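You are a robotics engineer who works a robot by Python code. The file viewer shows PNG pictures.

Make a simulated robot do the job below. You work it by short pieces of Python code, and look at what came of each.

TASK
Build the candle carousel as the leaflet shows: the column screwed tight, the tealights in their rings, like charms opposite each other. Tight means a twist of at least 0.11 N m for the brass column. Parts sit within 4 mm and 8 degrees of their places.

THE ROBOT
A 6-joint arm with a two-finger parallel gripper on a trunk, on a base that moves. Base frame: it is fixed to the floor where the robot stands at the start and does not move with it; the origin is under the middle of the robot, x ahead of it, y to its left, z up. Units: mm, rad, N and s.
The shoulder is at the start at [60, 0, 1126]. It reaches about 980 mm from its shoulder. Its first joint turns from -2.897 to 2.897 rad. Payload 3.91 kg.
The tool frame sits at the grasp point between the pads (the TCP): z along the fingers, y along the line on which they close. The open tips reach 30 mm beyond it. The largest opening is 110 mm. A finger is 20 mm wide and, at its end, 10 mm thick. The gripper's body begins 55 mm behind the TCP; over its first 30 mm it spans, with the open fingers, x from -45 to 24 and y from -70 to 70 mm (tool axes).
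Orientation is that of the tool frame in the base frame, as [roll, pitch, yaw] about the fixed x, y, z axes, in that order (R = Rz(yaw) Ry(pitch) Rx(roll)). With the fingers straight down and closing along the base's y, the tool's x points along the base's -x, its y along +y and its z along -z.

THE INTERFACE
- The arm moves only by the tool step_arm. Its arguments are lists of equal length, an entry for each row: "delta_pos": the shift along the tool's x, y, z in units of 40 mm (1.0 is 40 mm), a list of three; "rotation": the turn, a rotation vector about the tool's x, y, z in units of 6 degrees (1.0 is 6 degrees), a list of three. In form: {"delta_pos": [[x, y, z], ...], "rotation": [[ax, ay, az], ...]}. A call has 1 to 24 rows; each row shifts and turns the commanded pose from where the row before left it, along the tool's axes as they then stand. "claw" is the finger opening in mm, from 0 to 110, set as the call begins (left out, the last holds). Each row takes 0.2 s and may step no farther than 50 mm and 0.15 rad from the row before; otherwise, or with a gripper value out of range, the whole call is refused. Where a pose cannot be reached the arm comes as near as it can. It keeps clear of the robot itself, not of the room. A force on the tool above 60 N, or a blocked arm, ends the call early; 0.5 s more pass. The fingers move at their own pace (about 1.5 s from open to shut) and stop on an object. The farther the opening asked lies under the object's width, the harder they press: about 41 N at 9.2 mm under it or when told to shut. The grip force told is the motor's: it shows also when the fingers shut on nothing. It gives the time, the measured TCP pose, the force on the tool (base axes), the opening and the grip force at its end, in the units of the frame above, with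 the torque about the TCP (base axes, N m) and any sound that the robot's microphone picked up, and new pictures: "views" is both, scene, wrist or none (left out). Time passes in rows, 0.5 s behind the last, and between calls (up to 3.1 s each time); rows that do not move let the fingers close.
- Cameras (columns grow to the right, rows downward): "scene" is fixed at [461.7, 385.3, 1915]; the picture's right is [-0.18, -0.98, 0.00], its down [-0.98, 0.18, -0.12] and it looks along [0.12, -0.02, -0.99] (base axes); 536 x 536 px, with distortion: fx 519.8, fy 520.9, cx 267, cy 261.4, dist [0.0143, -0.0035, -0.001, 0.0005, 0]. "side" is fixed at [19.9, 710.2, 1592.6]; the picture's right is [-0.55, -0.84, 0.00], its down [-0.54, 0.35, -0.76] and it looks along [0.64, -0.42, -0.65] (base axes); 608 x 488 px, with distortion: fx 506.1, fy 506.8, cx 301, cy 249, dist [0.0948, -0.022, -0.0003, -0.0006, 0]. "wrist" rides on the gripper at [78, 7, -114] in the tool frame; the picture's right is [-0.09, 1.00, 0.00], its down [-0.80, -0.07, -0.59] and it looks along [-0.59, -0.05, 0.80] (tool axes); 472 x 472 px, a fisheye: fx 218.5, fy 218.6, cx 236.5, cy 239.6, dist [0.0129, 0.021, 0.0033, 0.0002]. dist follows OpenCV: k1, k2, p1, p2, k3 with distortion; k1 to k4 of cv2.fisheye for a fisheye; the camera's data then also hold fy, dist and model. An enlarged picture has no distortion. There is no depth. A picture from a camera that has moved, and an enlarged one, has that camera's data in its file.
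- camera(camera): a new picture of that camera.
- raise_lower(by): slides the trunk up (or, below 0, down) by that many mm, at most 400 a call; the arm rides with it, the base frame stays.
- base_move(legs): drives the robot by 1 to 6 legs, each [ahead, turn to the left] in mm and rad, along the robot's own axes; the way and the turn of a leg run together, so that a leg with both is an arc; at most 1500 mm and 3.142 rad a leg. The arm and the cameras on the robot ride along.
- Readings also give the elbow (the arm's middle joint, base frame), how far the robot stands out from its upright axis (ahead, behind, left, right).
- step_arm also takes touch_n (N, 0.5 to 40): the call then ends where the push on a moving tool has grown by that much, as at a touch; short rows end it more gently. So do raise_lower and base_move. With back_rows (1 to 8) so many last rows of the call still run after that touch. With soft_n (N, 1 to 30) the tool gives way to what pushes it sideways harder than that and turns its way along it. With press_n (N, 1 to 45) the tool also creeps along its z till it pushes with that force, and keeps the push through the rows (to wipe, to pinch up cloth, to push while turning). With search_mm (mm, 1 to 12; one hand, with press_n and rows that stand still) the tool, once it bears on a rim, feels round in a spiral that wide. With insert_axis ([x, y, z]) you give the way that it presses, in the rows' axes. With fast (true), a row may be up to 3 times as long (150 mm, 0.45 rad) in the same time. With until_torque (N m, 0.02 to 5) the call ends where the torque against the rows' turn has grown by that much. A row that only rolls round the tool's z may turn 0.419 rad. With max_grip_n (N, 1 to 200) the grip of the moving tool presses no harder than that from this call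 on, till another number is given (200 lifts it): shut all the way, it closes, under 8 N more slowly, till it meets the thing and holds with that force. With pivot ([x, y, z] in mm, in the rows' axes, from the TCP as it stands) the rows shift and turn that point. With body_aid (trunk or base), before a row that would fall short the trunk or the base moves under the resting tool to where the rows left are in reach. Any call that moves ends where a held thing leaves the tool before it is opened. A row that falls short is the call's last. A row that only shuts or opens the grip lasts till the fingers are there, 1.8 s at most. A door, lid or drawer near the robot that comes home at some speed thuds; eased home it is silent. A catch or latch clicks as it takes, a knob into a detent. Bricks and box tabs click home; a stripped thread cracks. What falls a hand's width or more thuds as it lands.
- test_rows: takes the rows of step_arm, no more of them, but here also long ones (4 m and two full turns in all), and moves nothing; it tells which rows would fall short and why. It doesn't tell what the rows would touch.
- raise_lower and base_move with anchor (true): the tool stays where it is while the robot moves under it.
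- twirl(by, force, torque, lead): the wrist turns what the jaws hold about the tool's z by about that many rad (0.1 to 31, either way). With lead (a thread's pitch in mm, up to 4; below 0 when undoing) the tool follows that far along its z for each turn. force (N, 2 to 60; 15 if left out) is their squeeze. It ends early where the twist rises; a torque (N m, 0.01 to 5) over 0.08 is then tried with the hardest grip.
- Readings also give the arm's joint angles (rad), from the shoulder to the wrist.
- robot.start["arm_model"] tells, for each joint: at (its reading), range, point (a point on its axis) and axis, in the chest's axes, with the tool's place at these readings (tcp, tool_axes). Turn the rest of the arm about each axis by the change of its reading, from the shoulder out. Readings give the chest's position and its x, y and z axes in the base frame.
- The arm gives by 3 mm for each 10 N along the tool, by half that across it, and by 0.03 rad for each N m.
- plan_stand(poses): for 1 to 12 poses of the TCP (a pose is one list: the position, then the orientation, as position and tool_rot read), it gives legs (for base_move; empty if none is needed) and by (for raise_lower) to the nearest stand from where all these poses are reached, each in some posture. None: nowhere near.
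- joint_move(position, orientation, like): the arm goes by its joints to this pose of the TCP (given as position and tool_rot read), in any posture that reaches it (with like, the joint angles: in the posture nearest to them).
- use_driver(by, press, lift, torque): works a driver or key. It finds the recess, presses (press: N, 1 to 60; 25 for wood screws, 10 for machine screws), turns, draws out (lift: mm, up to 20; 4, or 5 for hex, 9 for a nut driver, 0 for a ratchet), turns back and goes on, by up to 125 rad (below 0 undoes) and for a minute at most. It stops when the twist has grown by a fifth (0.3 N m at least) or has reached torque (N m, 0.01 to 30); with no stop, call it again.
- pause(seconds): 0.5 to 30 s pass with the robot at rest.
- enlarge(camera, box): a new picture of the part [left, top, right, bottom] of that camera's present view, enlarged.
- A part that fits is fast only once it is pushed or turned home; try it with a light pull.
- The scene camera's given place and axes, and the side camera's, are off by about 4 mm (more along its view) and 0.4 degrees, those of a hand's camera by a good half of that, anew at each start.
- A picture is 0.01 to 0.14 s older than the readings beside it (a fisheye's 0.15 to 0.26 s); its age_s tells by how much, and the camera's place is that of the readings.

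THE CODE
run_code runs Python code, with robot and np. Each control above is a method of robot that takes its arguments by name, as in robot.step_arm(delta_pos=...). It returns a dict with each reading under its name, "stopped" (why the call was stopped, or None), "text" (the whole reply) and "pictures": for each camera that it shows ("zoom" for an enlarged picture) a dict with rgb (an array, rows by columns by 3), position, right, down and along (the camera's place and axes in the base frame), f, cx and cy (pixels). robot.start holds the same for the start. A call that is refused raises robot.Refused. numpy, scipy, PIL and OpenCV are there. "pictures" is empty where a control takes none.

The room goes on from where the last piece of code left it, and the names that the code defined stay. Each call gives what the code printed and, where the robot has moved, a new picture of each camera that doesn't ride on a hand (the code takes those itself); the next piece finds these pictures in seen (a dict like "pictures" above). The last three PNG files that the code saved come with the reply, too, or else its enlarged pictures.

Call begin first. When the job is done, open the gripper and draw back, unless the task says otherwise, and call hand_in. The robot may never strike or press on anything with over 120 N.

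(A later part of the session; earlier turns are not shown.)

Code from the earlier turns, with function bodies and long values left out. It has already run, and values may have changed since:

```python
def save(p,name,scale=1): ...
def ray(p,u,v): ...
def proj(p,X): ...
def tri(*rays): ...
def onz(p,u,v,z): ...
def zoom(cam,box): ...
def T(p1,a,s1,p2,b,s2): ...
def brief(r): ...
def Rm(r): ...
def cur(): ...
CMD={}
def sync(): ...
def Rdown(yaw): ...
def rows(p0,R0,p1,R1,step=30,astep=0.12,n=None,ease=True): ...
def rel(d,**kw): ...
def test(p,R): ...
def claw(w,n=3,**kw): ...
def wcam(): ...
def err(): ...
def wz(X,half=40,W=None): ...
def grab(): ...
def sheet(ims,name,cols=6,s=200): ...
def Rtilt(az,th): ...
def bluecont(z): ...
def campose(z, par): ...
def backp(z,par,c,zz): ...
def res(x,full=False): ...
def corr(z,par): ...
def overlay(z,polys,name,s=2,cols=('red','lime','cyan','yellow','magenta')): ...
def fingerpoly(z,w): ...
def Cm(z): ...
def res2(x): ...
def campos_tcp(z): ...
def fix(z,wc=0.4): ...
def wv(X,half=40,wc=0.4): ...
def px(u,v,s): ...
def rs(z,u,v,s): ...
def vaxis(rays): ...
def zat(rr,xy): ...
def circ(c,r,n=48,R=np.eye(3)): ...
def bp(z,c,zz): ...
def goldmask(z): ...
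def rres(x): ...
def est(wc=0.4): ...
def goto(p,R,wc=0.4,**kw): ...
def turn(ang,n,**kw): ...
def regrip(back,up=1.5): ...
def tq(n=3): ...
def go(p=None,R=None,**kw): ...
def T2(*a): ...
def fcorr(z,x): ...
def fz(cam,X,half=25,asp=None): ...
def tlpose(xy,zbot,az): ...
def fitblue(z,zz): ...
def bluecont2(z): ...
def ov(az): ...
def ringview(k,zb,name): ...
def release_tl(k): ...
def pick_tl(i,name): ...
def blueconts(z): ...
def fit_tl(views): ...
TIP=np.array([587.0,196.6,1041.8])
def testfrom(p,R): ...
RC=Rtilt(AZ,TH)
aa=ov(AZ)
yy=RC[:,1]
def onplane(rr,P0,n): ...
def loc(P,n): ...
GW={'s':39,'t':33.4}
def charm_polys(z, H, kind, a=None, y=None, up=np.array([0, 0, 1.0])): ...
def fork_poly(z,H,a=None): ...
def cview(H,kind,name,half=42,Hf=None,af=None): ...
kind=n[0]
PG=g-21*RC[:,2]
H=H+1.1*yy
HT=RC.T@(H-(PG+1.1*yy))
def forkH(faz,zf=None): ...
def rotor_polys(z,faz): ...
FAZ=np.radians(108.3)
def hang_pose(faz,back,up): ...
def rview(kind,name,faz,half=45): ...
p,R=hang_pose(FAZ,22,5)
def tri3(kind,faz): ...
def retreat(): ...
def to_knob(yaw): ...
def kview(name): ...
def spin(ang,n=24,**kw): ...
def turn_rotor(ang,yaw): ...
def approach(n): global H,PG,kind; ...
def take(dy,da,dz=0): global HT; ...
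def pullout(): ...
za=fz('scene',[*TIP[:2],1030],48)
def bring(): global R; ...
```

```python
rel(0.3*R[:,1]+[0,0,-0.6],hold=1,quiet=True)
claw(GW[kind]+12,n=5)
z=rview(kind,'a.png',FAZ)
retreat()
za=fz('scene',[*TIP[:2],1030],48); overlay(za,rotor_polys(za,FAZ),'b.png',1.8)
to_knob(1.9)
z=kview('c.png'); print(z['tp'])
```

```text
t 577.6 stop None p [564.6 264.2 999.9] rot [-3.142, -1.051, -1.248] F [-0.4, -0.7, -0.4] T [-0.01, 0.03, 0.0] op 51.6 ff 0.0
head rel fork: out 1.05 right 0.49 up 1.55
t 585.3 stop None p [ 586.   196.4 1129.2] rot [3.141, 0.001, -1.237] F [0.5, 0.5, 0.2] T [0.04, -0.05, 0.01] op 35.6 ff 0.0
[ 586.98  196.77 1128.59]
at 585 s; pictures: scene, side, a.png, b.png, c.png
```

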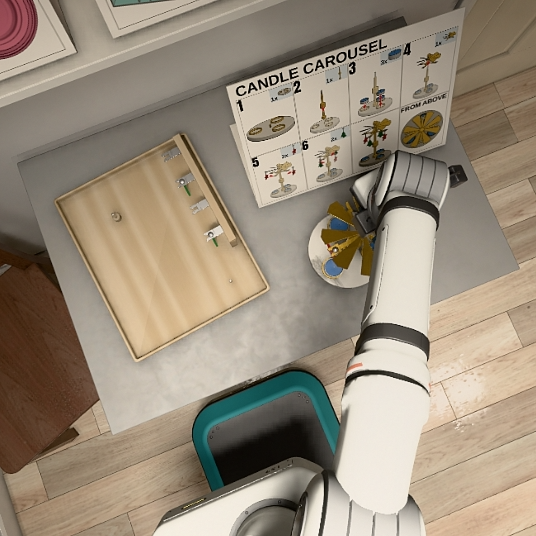

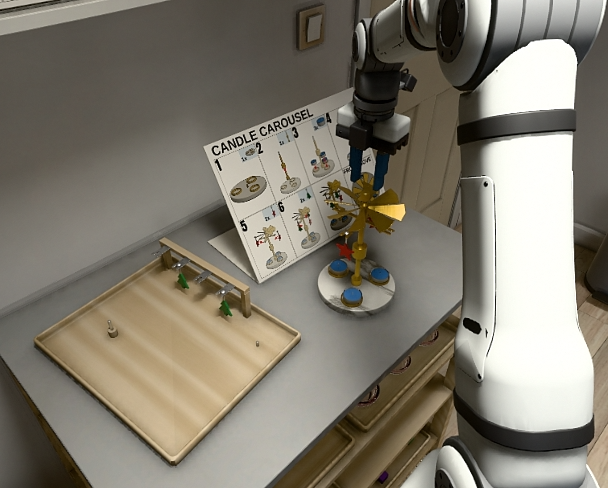

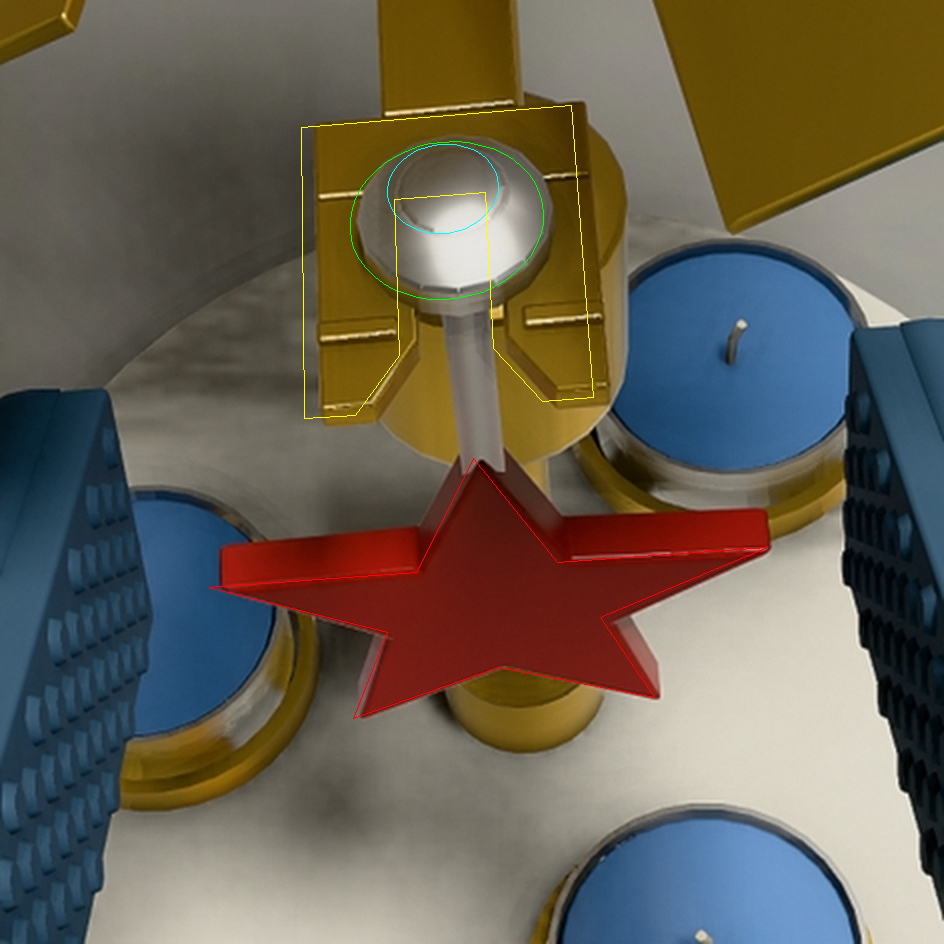

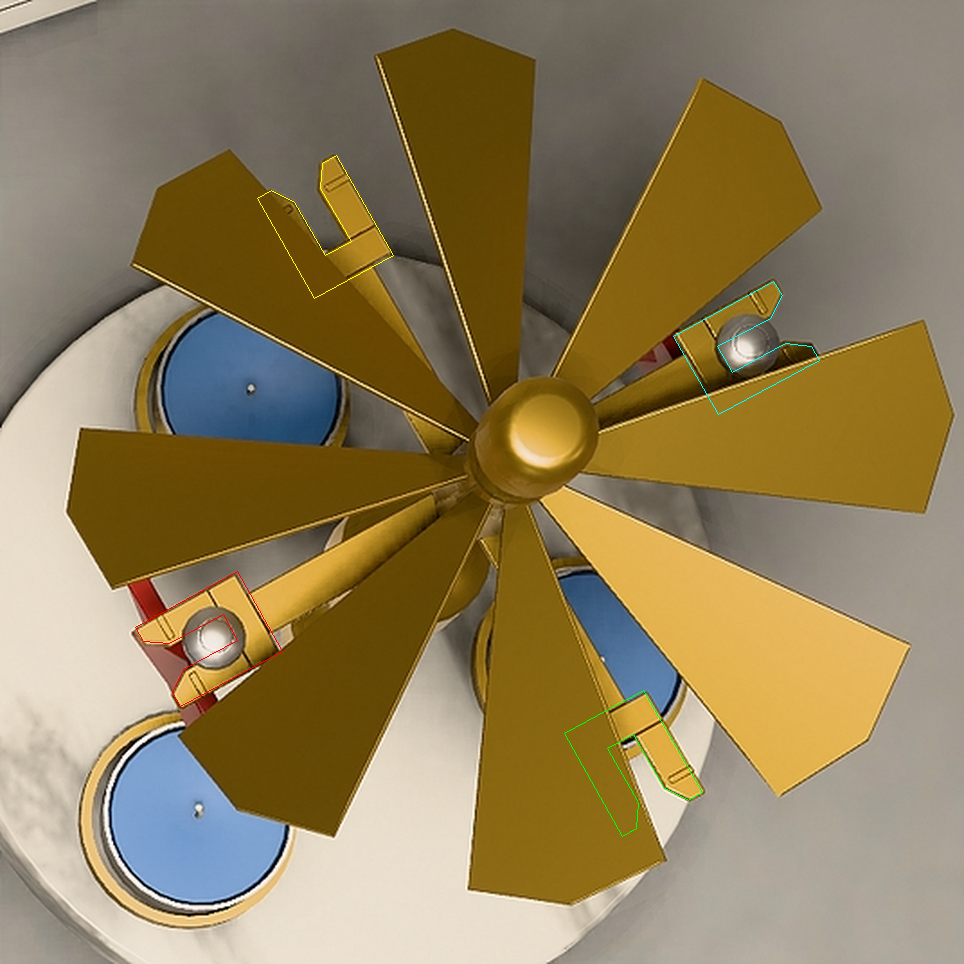

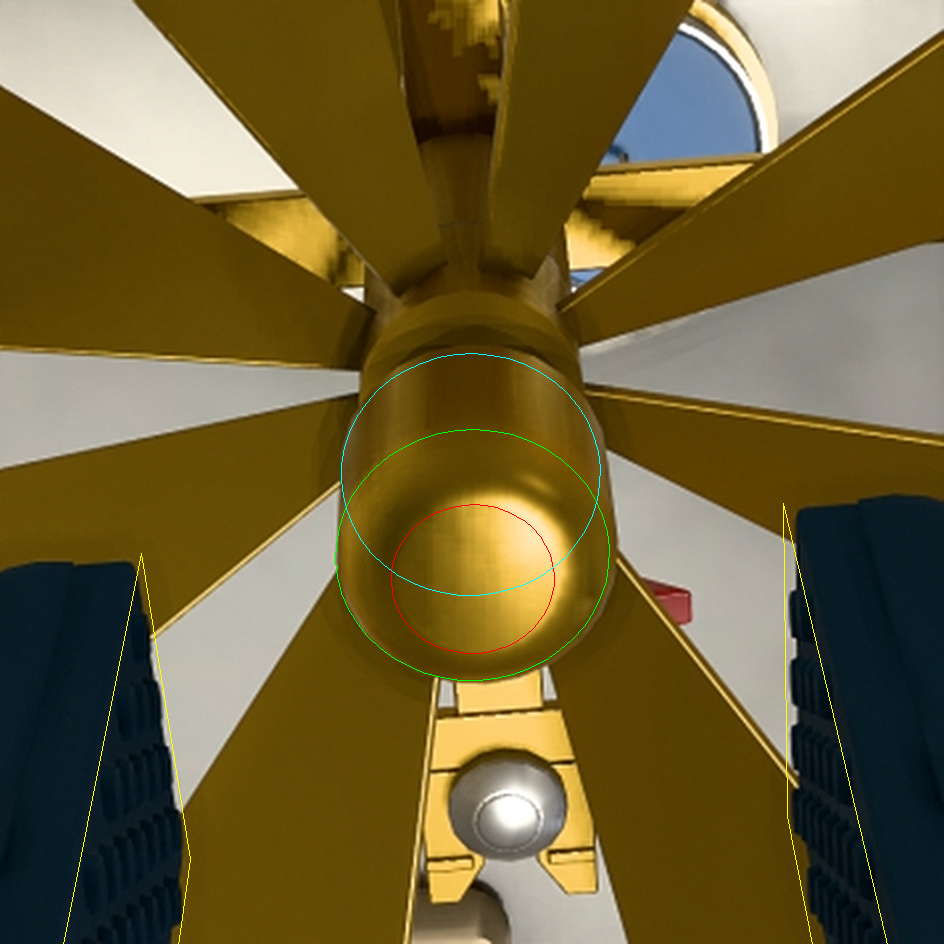

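```python
turn_rotor(np.pi/2,1.9)
approach('t2')
```

```text
t 587.0 stop None p [ 588.3  196.  1097.1] rot [3.14, 0.0, -1.247] F [-1.3, 0.6, -0.3] T [0.03, 0.0, -0.01] op 35.6 ff 0.2
t 590.5 stop None p [ 586.7  194.6 1098.2] rot [-3.14, -0.003, -1.246] F [0.8, -0.4, 0.6] T [0.01, 0.0, 0.0] op 17.0 ff 4.1
t 594.3 stop None p [ 587.2  196.7 1098.4] rot [-3.139, -0.006, -2.029] F [-0.5, 0.0, -0.7] T [0.01, 0.04, 0.02] op 17.0 ff 4.1
t 598.0 stop None p [ 586.8  196.6 1098.1] rot [-3.135, 0.0, -2.815] F [-0.3, -0.2, -0.2] T [-0.01, 0.02, -0.01] op 17.1 ff 3.6
t 599.5 stop None p [ 586.7  196.6 1098.1] rot [-3.135, 0.004, -2.814] F [0.2, -0.2, -0.1] T [0.0, 0.02, 0.01] op 17.1 ff 3.4
t 600.8 stop None p [ 586.9  196.6 1097.9] rot [-3.135, 0.004, -2.814] F [-0.1, 0.8, 0.5] T [0.0, -0.02, 0.0] op 36.3 ff 0.1
t 602.2 stop None p [ 587.1  196.2 1148.7] rot [-3.135, 0.004, -2.814] F [-0.3, -0.2, 0.2] T [0.0, 0.03, 0.02] op 36.3 ff 0.1
every row is in reach every row is in reach
t 613.6 stop None p [644.8 497.4 891.9] rot [3.137, -1.052, -1.246] F [-0.4, 0.0, 0.2] T [0.0, 0.02, -0.01] op 45.4 ff 0.1
t 615.2 stop None p [647.4 480.8 879.5] rot [-3.14, -1.044, -1.252] F [0.2, 0.1, -0.5] T [0.02, 0.0, 0.03] op 45.4 ff 0.0
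[-0.54 -0.21  0.38] 0.5824179180739935
at 615 s; pictures: scene, side, a.png, b.png, c.png
```

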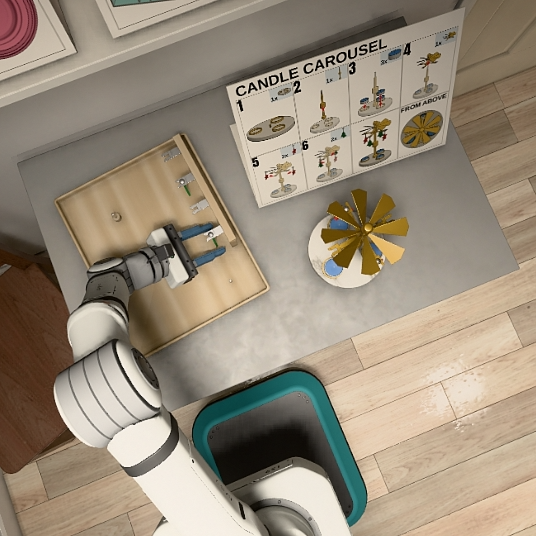

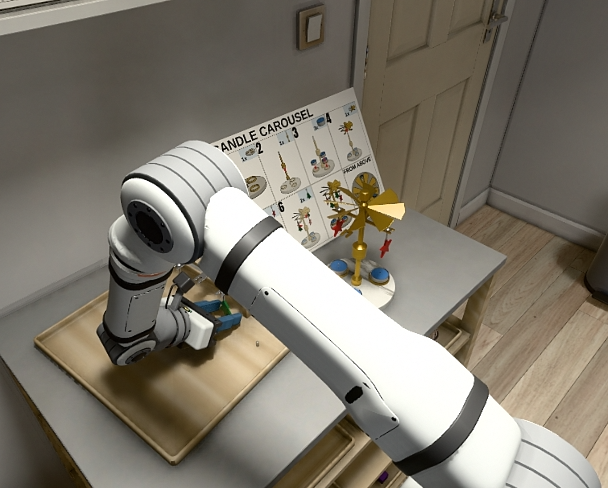

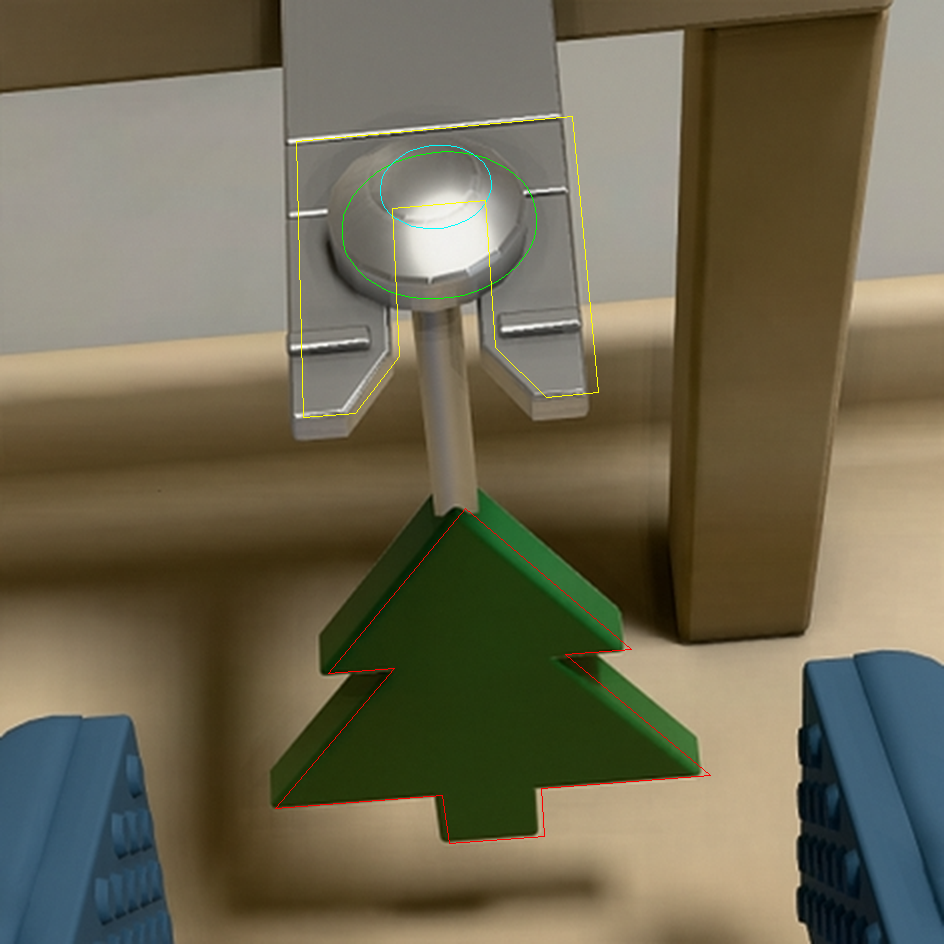

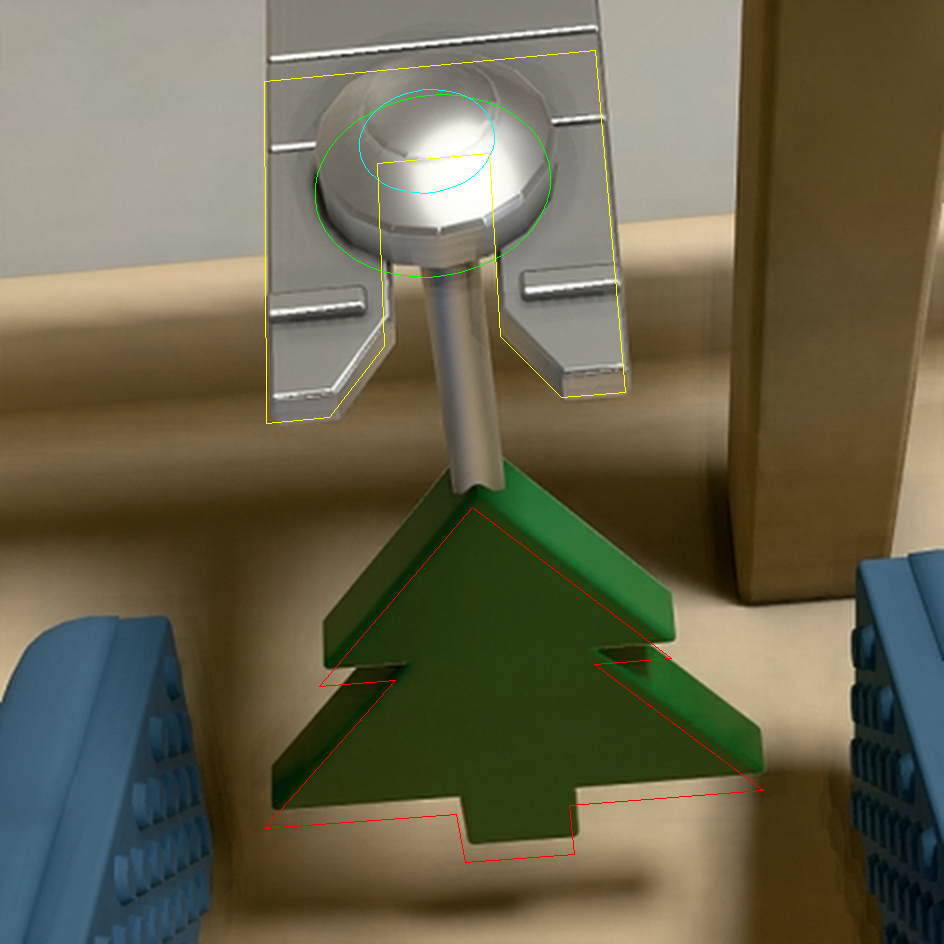

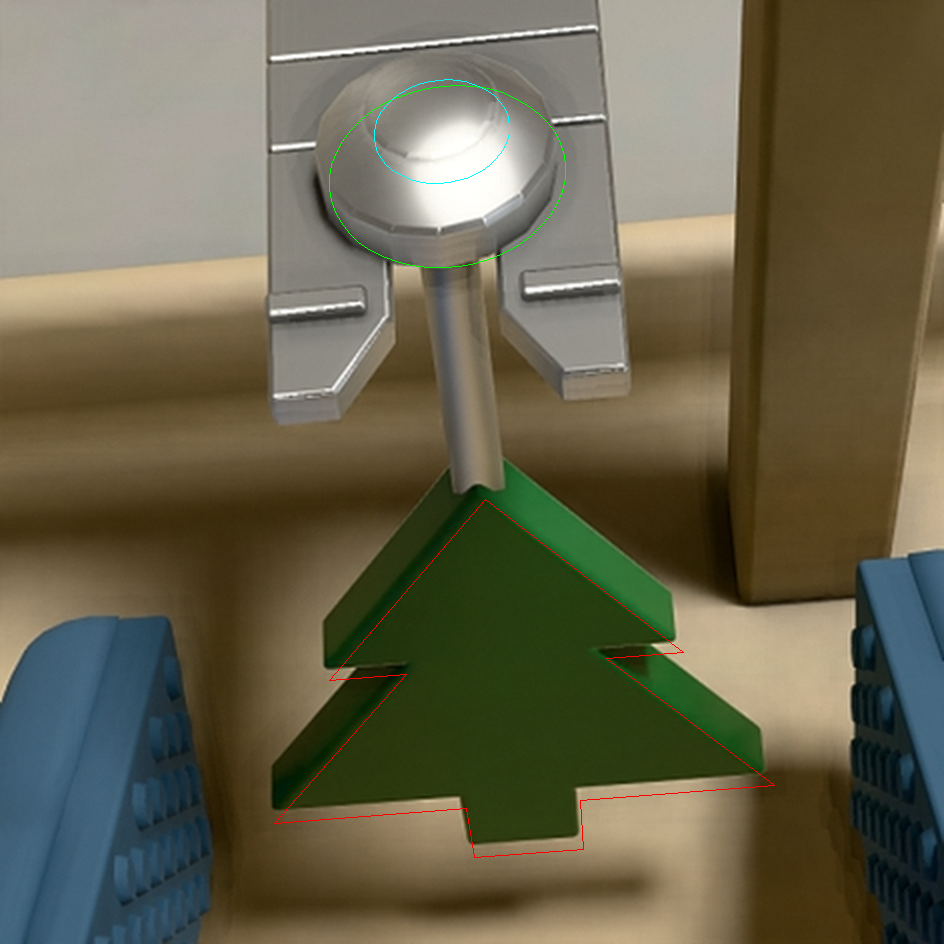

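```python
take(-0.4,0.9,0.2)
```

```text
t 618.5 stop None p [648.1 480.2 877.5] rot [-3.14, -1.043, -1.252] F [0.3, -0.4, 1.6] T [-0.02, -0.04, -0.01] op 33.1 ff 8.4
t 619.8 stop None p [646.5 481.2 884. ] rot [-3.142, -1.043, -1.251] F [0.0, -0.1, -0.7] T [0.01, -0.03, -0.02] op 33.1 ff 8.4
at 620 s; pictures: scene, side, a.png
```

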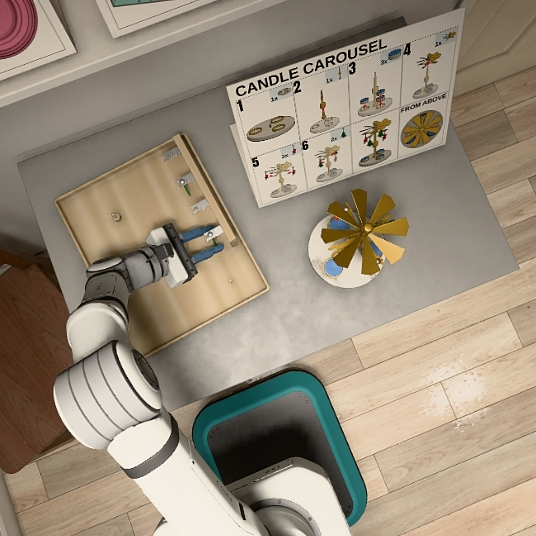

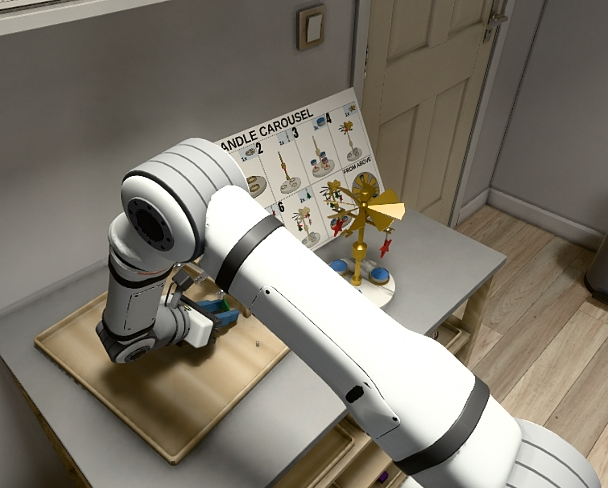

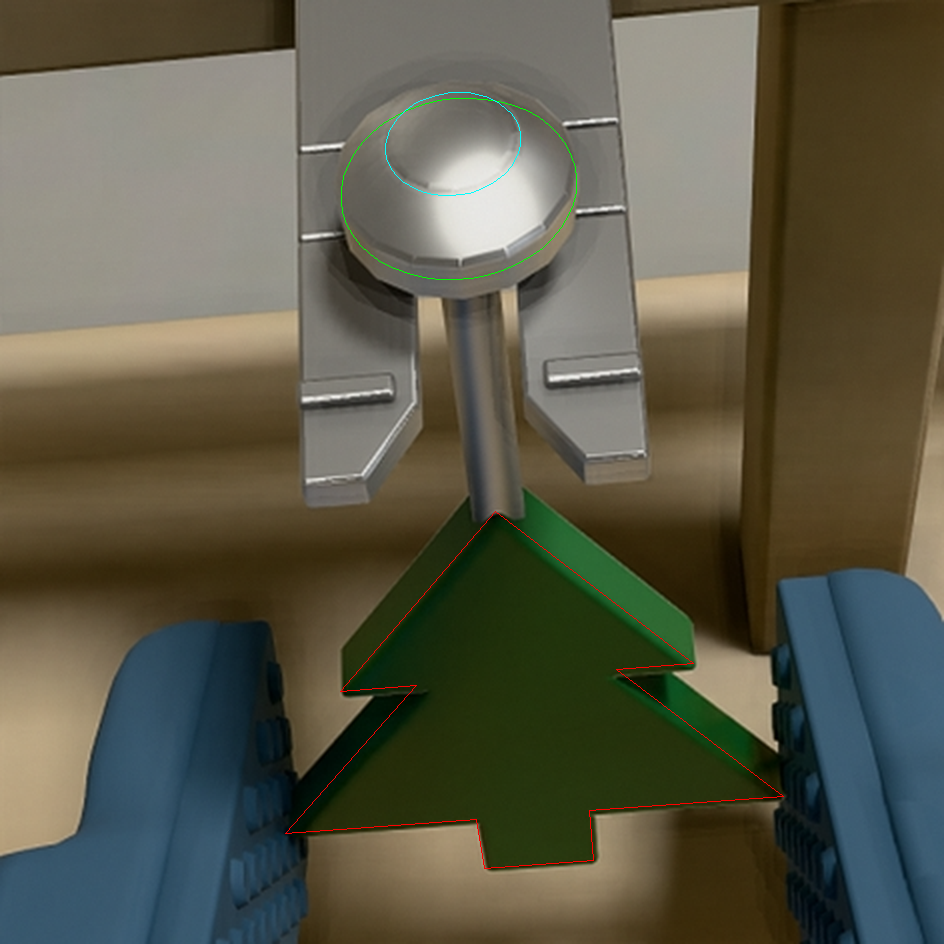

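```python
pullout()
za=fz('scene',[*TIP[:2],1030],48); overlay(za,rotor_polys(za,FAZ),'c.png',1.8)
```

```text
t 621.4 stop None p [640.5 502.8 882.3] rot [-3.142, -1.043, -1.251] F [0.6, 0.0, 0.4] T [0.0, -0.02, -0.02] op 33.1 ff 8.4
t 622.8 stop None p [635.1 512.6 943. ] rot [-3.14, -1.044, -1.251] F [0.2, -0.1, 0.0] T [-0.01, 0.02, -0.02] op 33.1 ff 8.7
at 623 s; pictures: scene, side, b.png, c.png
```

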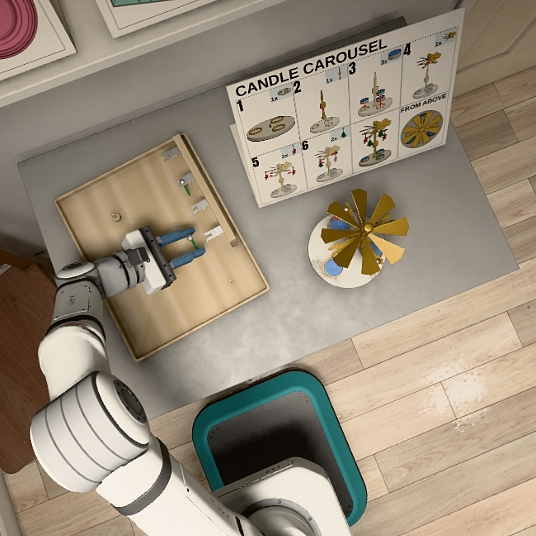

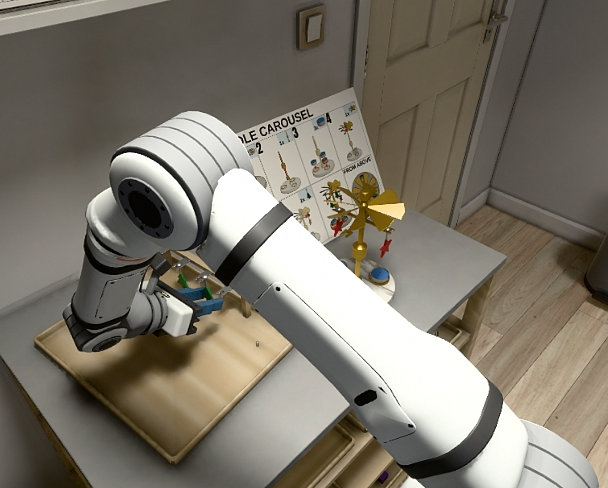

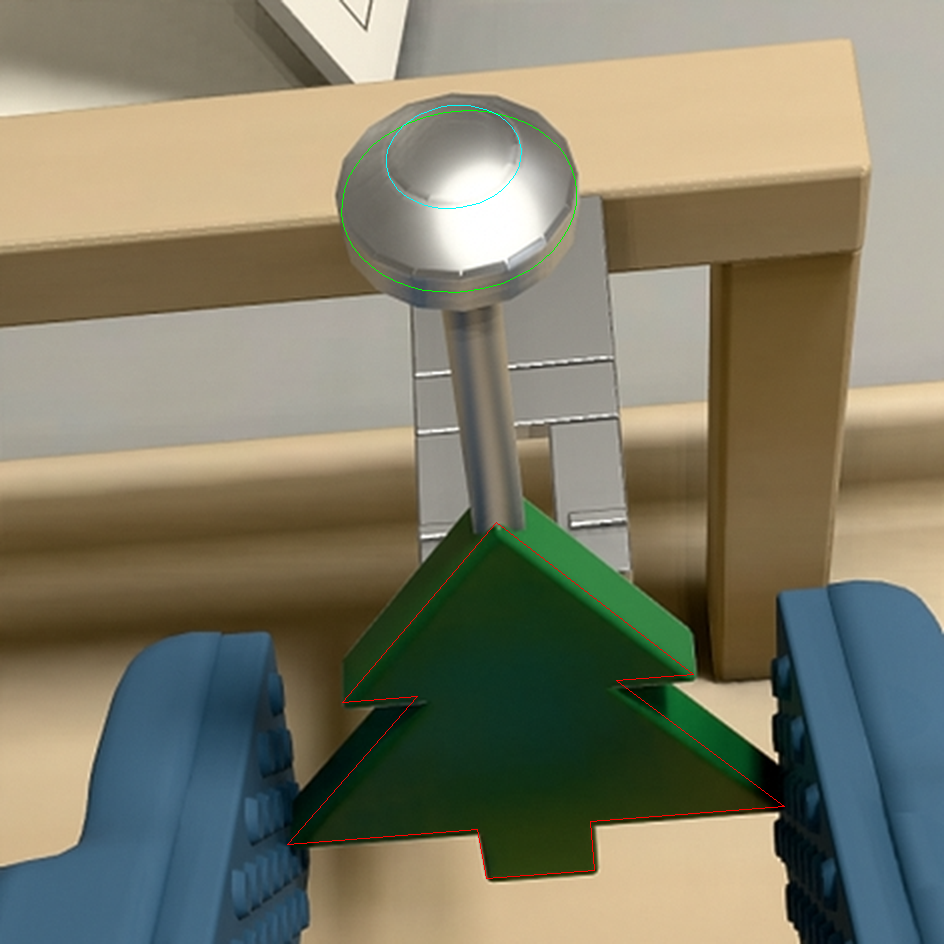

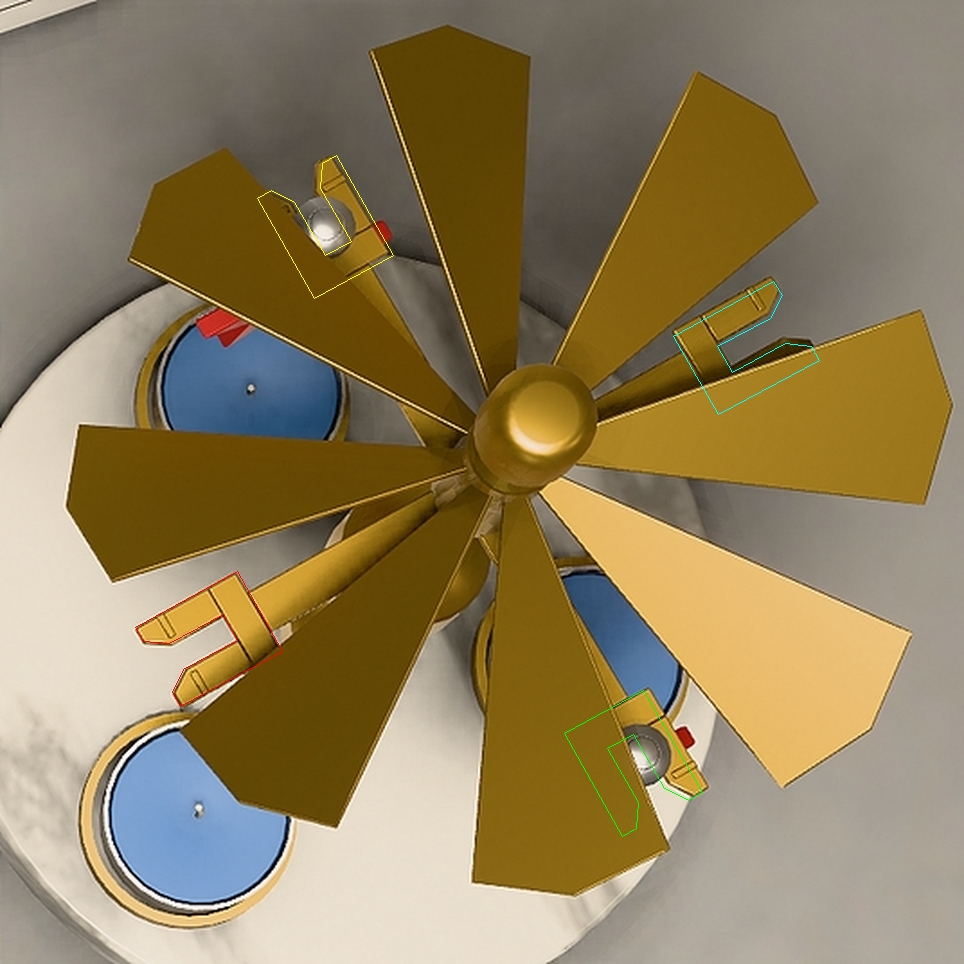

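```python
def bring():
    global R
    go([640,520,1005],step=25,quiet=True)
    p,R=hang_pose(FAZ,70,5)
    go(p,R,step=25,quiet=True)
    p,R=hang_pose(FAZ,30,5); goto(p,R,step=12,quiet=True)
    p,R=hang_pose(FAZ,16,5); goto(p,R,step=6,hold=2)
    tri3(kind,FAZ)
bring()
```

```text
t 629.9 stop None p [560.5 279.1 983.4] rot [-3.14, -1.045, -1.251] F [-0.3, 0.9, 0.2] T [0.03, 0.01, 0.02] op 33.1 ff 8.4
head rel fork: out 16.13 right -0.44 up 4.56
at 630 s; pictures: scene, side, a.png, b.png, c.png
```

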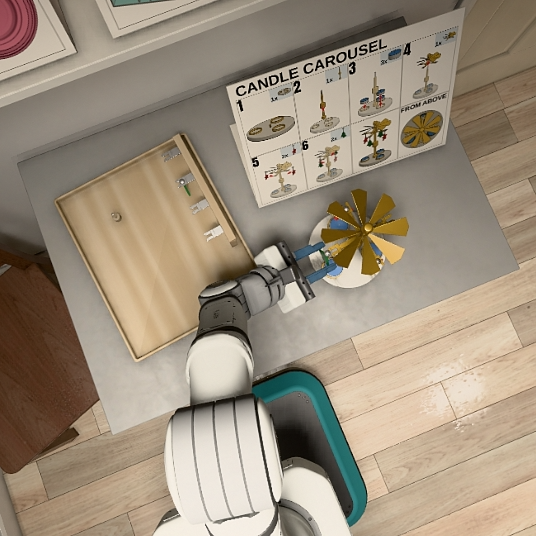

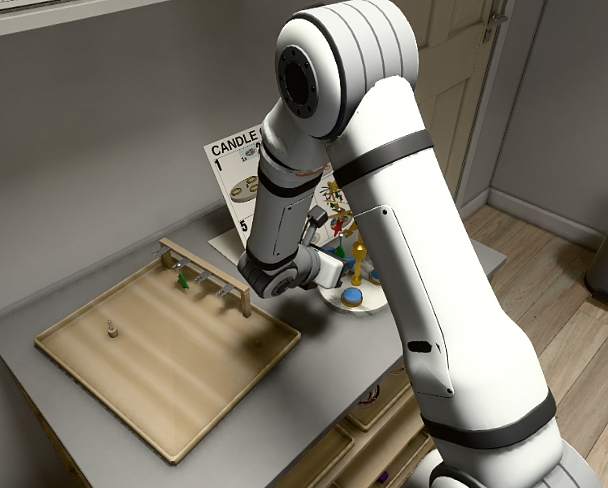

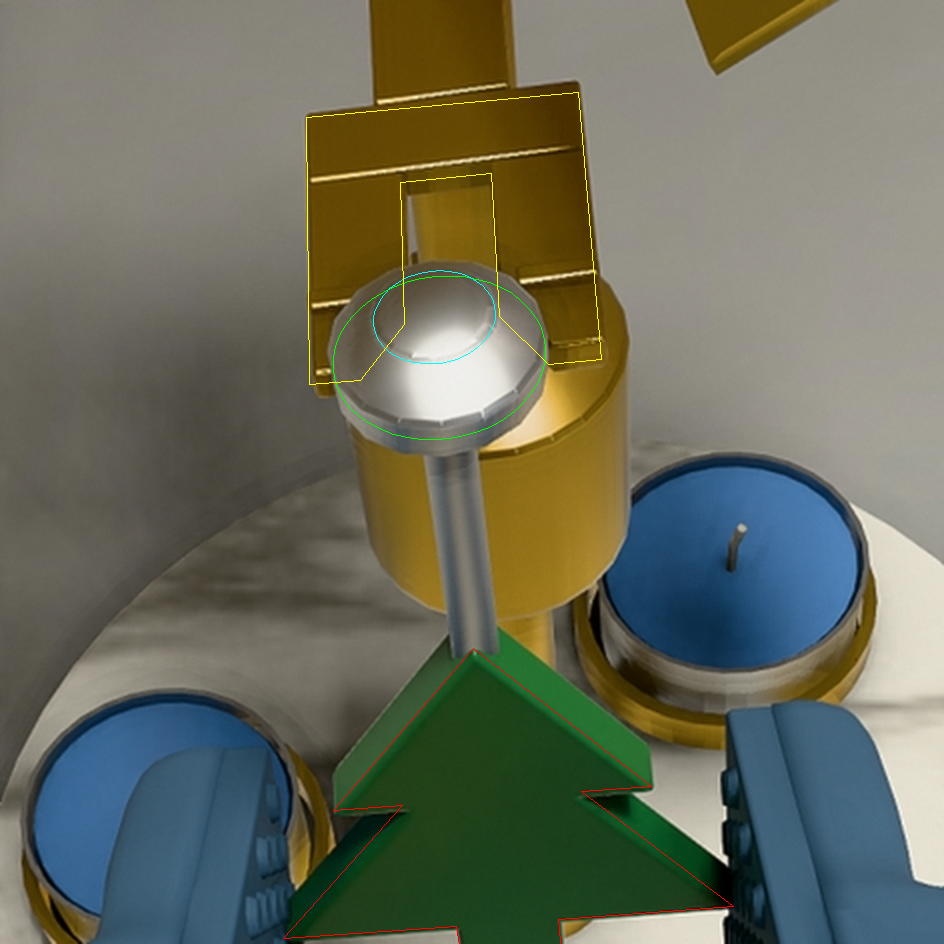

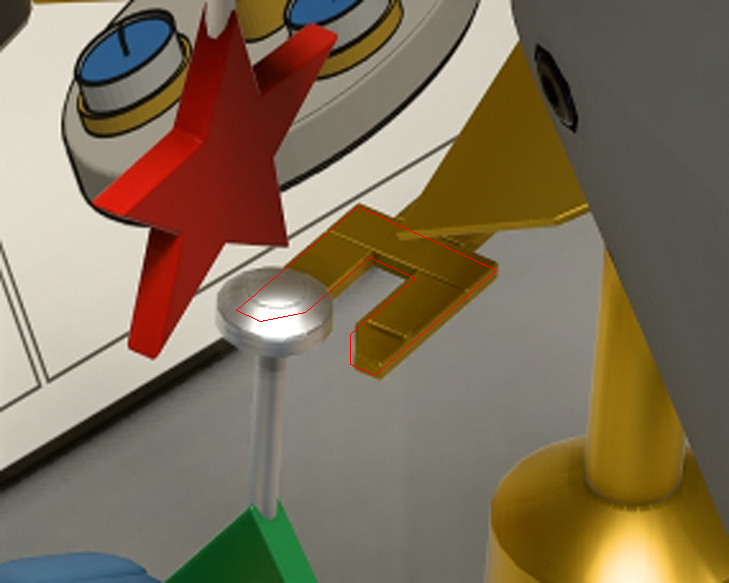

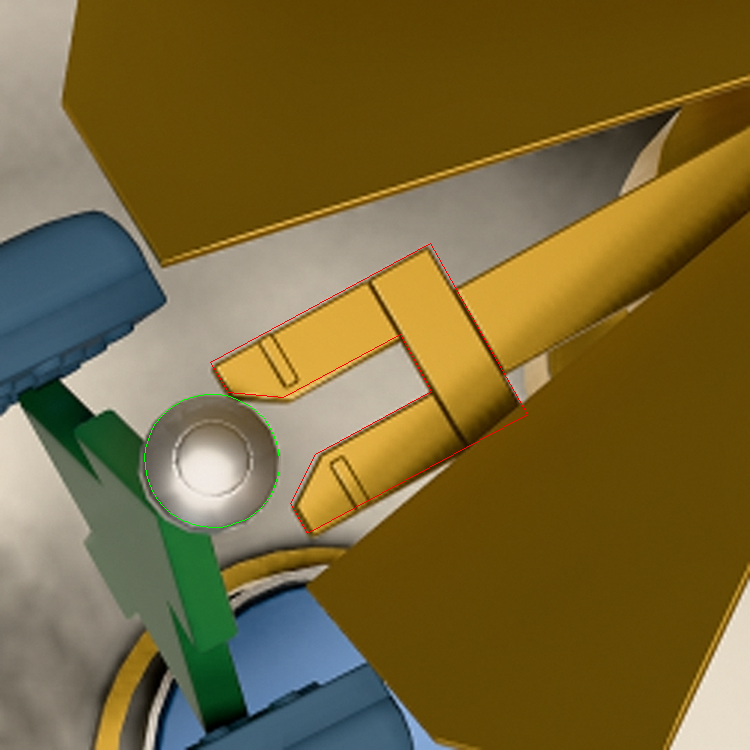

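```python
rel(0.8*R[:,1]-ov(FAZ)*3+[0,0,0.8],step=3,quiet=True)
rel(-ov(FAZ)*13.4,step=3,hold=1,touch_n=3)
rel([0,0,-3.2],step=2,hold=2)
tri3(kind,FAZ)
```

```text
t 632.6 stop None p [565.7 261.5 984.1] rot [3.141, -1.044, -1.252] F [-0.3, -0.8, 0.0] T [-0.02, -0.03, -0.01] op 33.1 ff 8.7
t 633.6 stop None p [564.4 263.6 982.8] rot [3.141, -1.044, -1.252] F [0.1, 1.0, -0.9] T [0.02, -0.02, 0.01] op 33.1 ff 8.5
head rel fork: out -0.62 right 0.96 up 2.76
at 634 s; pictures: scene, side, a.png, b.png, c.png
```

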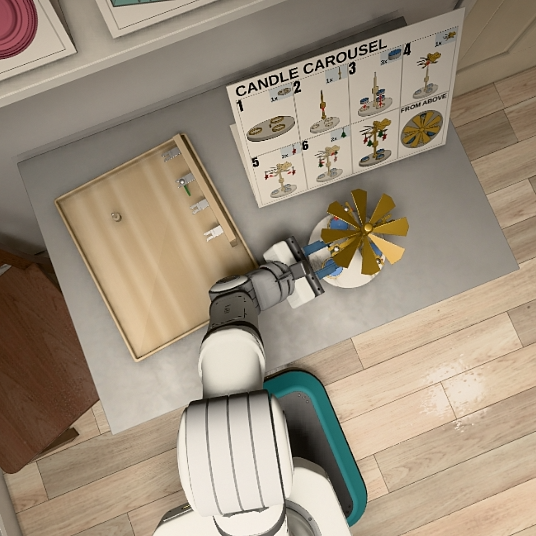

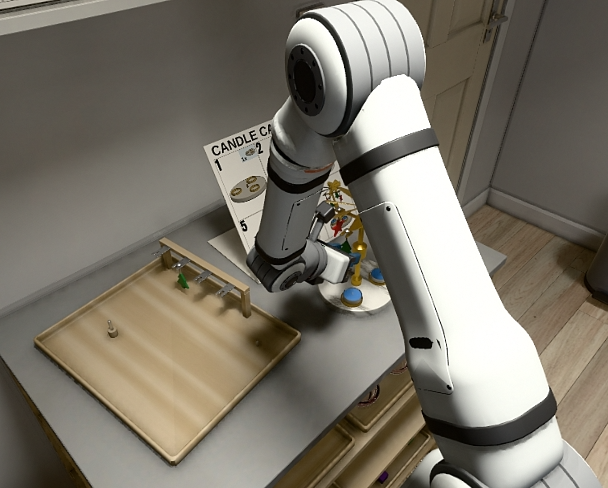

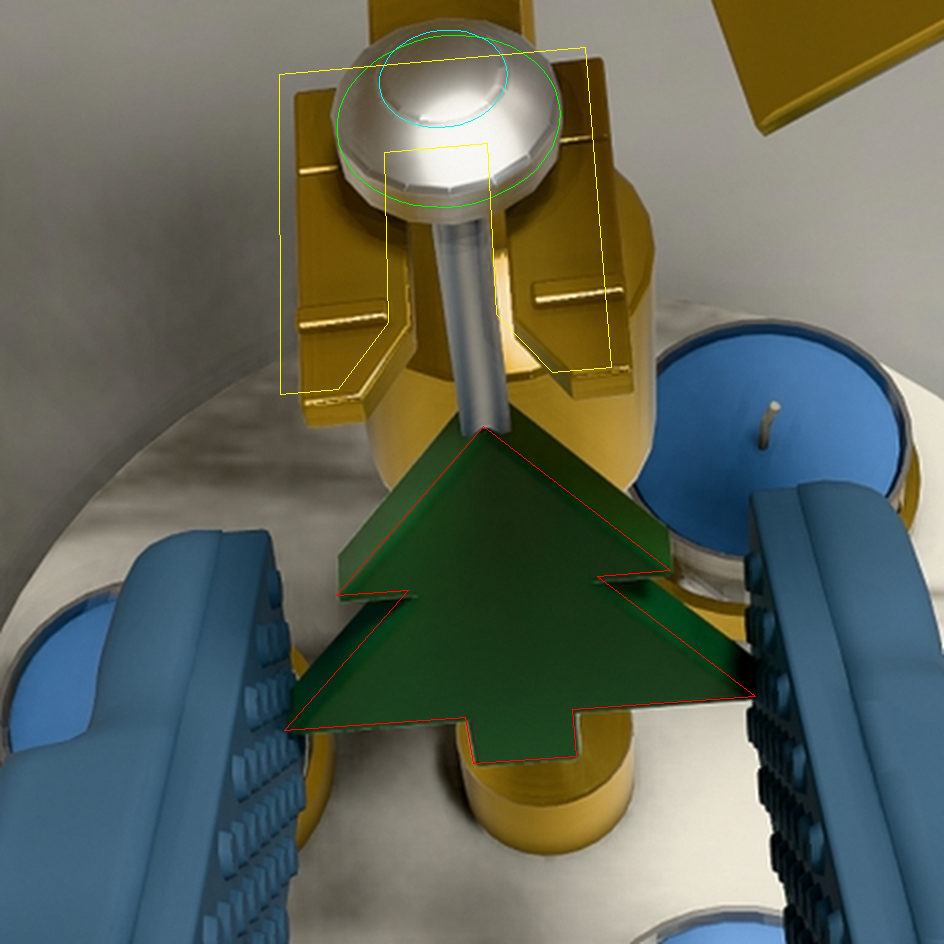

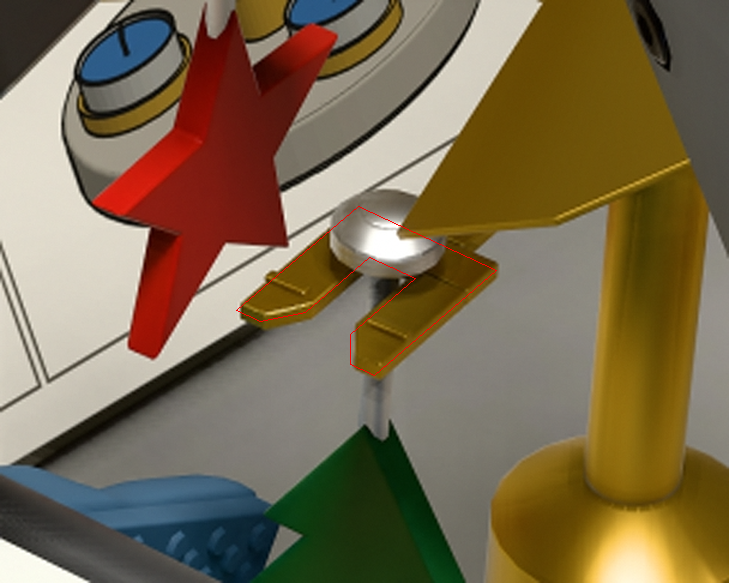

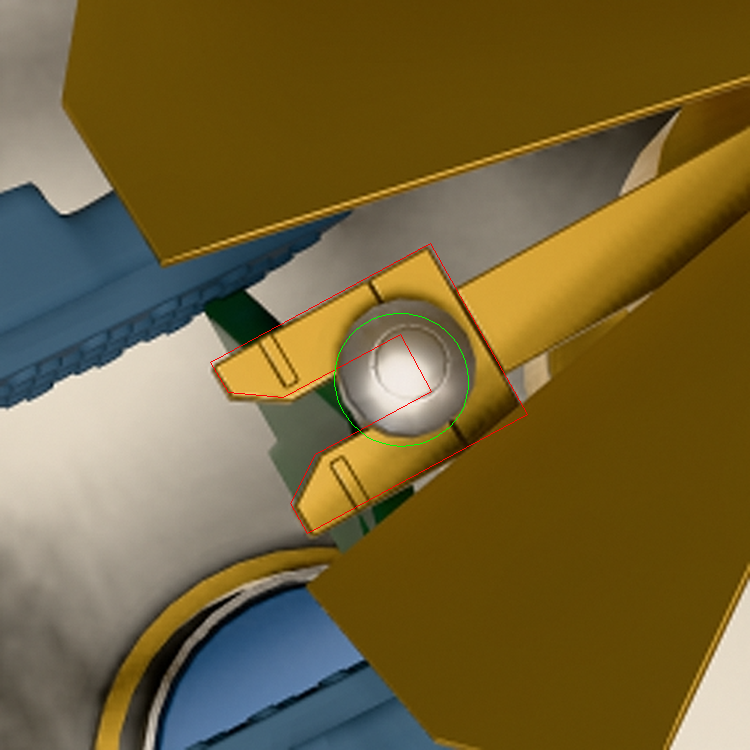

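```python
rel(ov(FAZ)*0.7+[0,0,-2.0],step=1.5,hold=2)
claw(GW[kind]+12,n=5)
z=rview(kind,'a.png',FAZ)
retreat()
za=fz('scene',[*TIP[:2],1030],48); overlay(za,rotor_polys(za,FAZ),'b.png',1.8)
to_knob(1.9)
z=kview('c.png'); print(z['tp'])
```

```text
t 634.7 stop None p [564.6 262.8 979.8] rot [3.141, -1.044, -1.252] F [0.0, -0.4, -0.6] T [0.0, 0.01, 0.0] op 33.1 ff 8.1
t 636.3 stop None p [564.7 262.7 979.5] rot [3.137, -1.049, -1.251] F [-0.3, 0.0, -0.2] T [0.04, 0.02, 0.01] op 45.3 ff 0.0
head rel fork: out 0.07 right 0.69 up 0.46
t 644.0 stop None p [ 587.4  195.7 1127.6] rot [-3.141, 0.003, -1.241] F [-0.1, 0.7, -0.2] T [-0.01, 0.02, -0.01] op 36.7 ff 0.0
[ 587.08  196.47 1128.21]
at 644 s; pictures: scene, side, a.png, b.png, c.png
```

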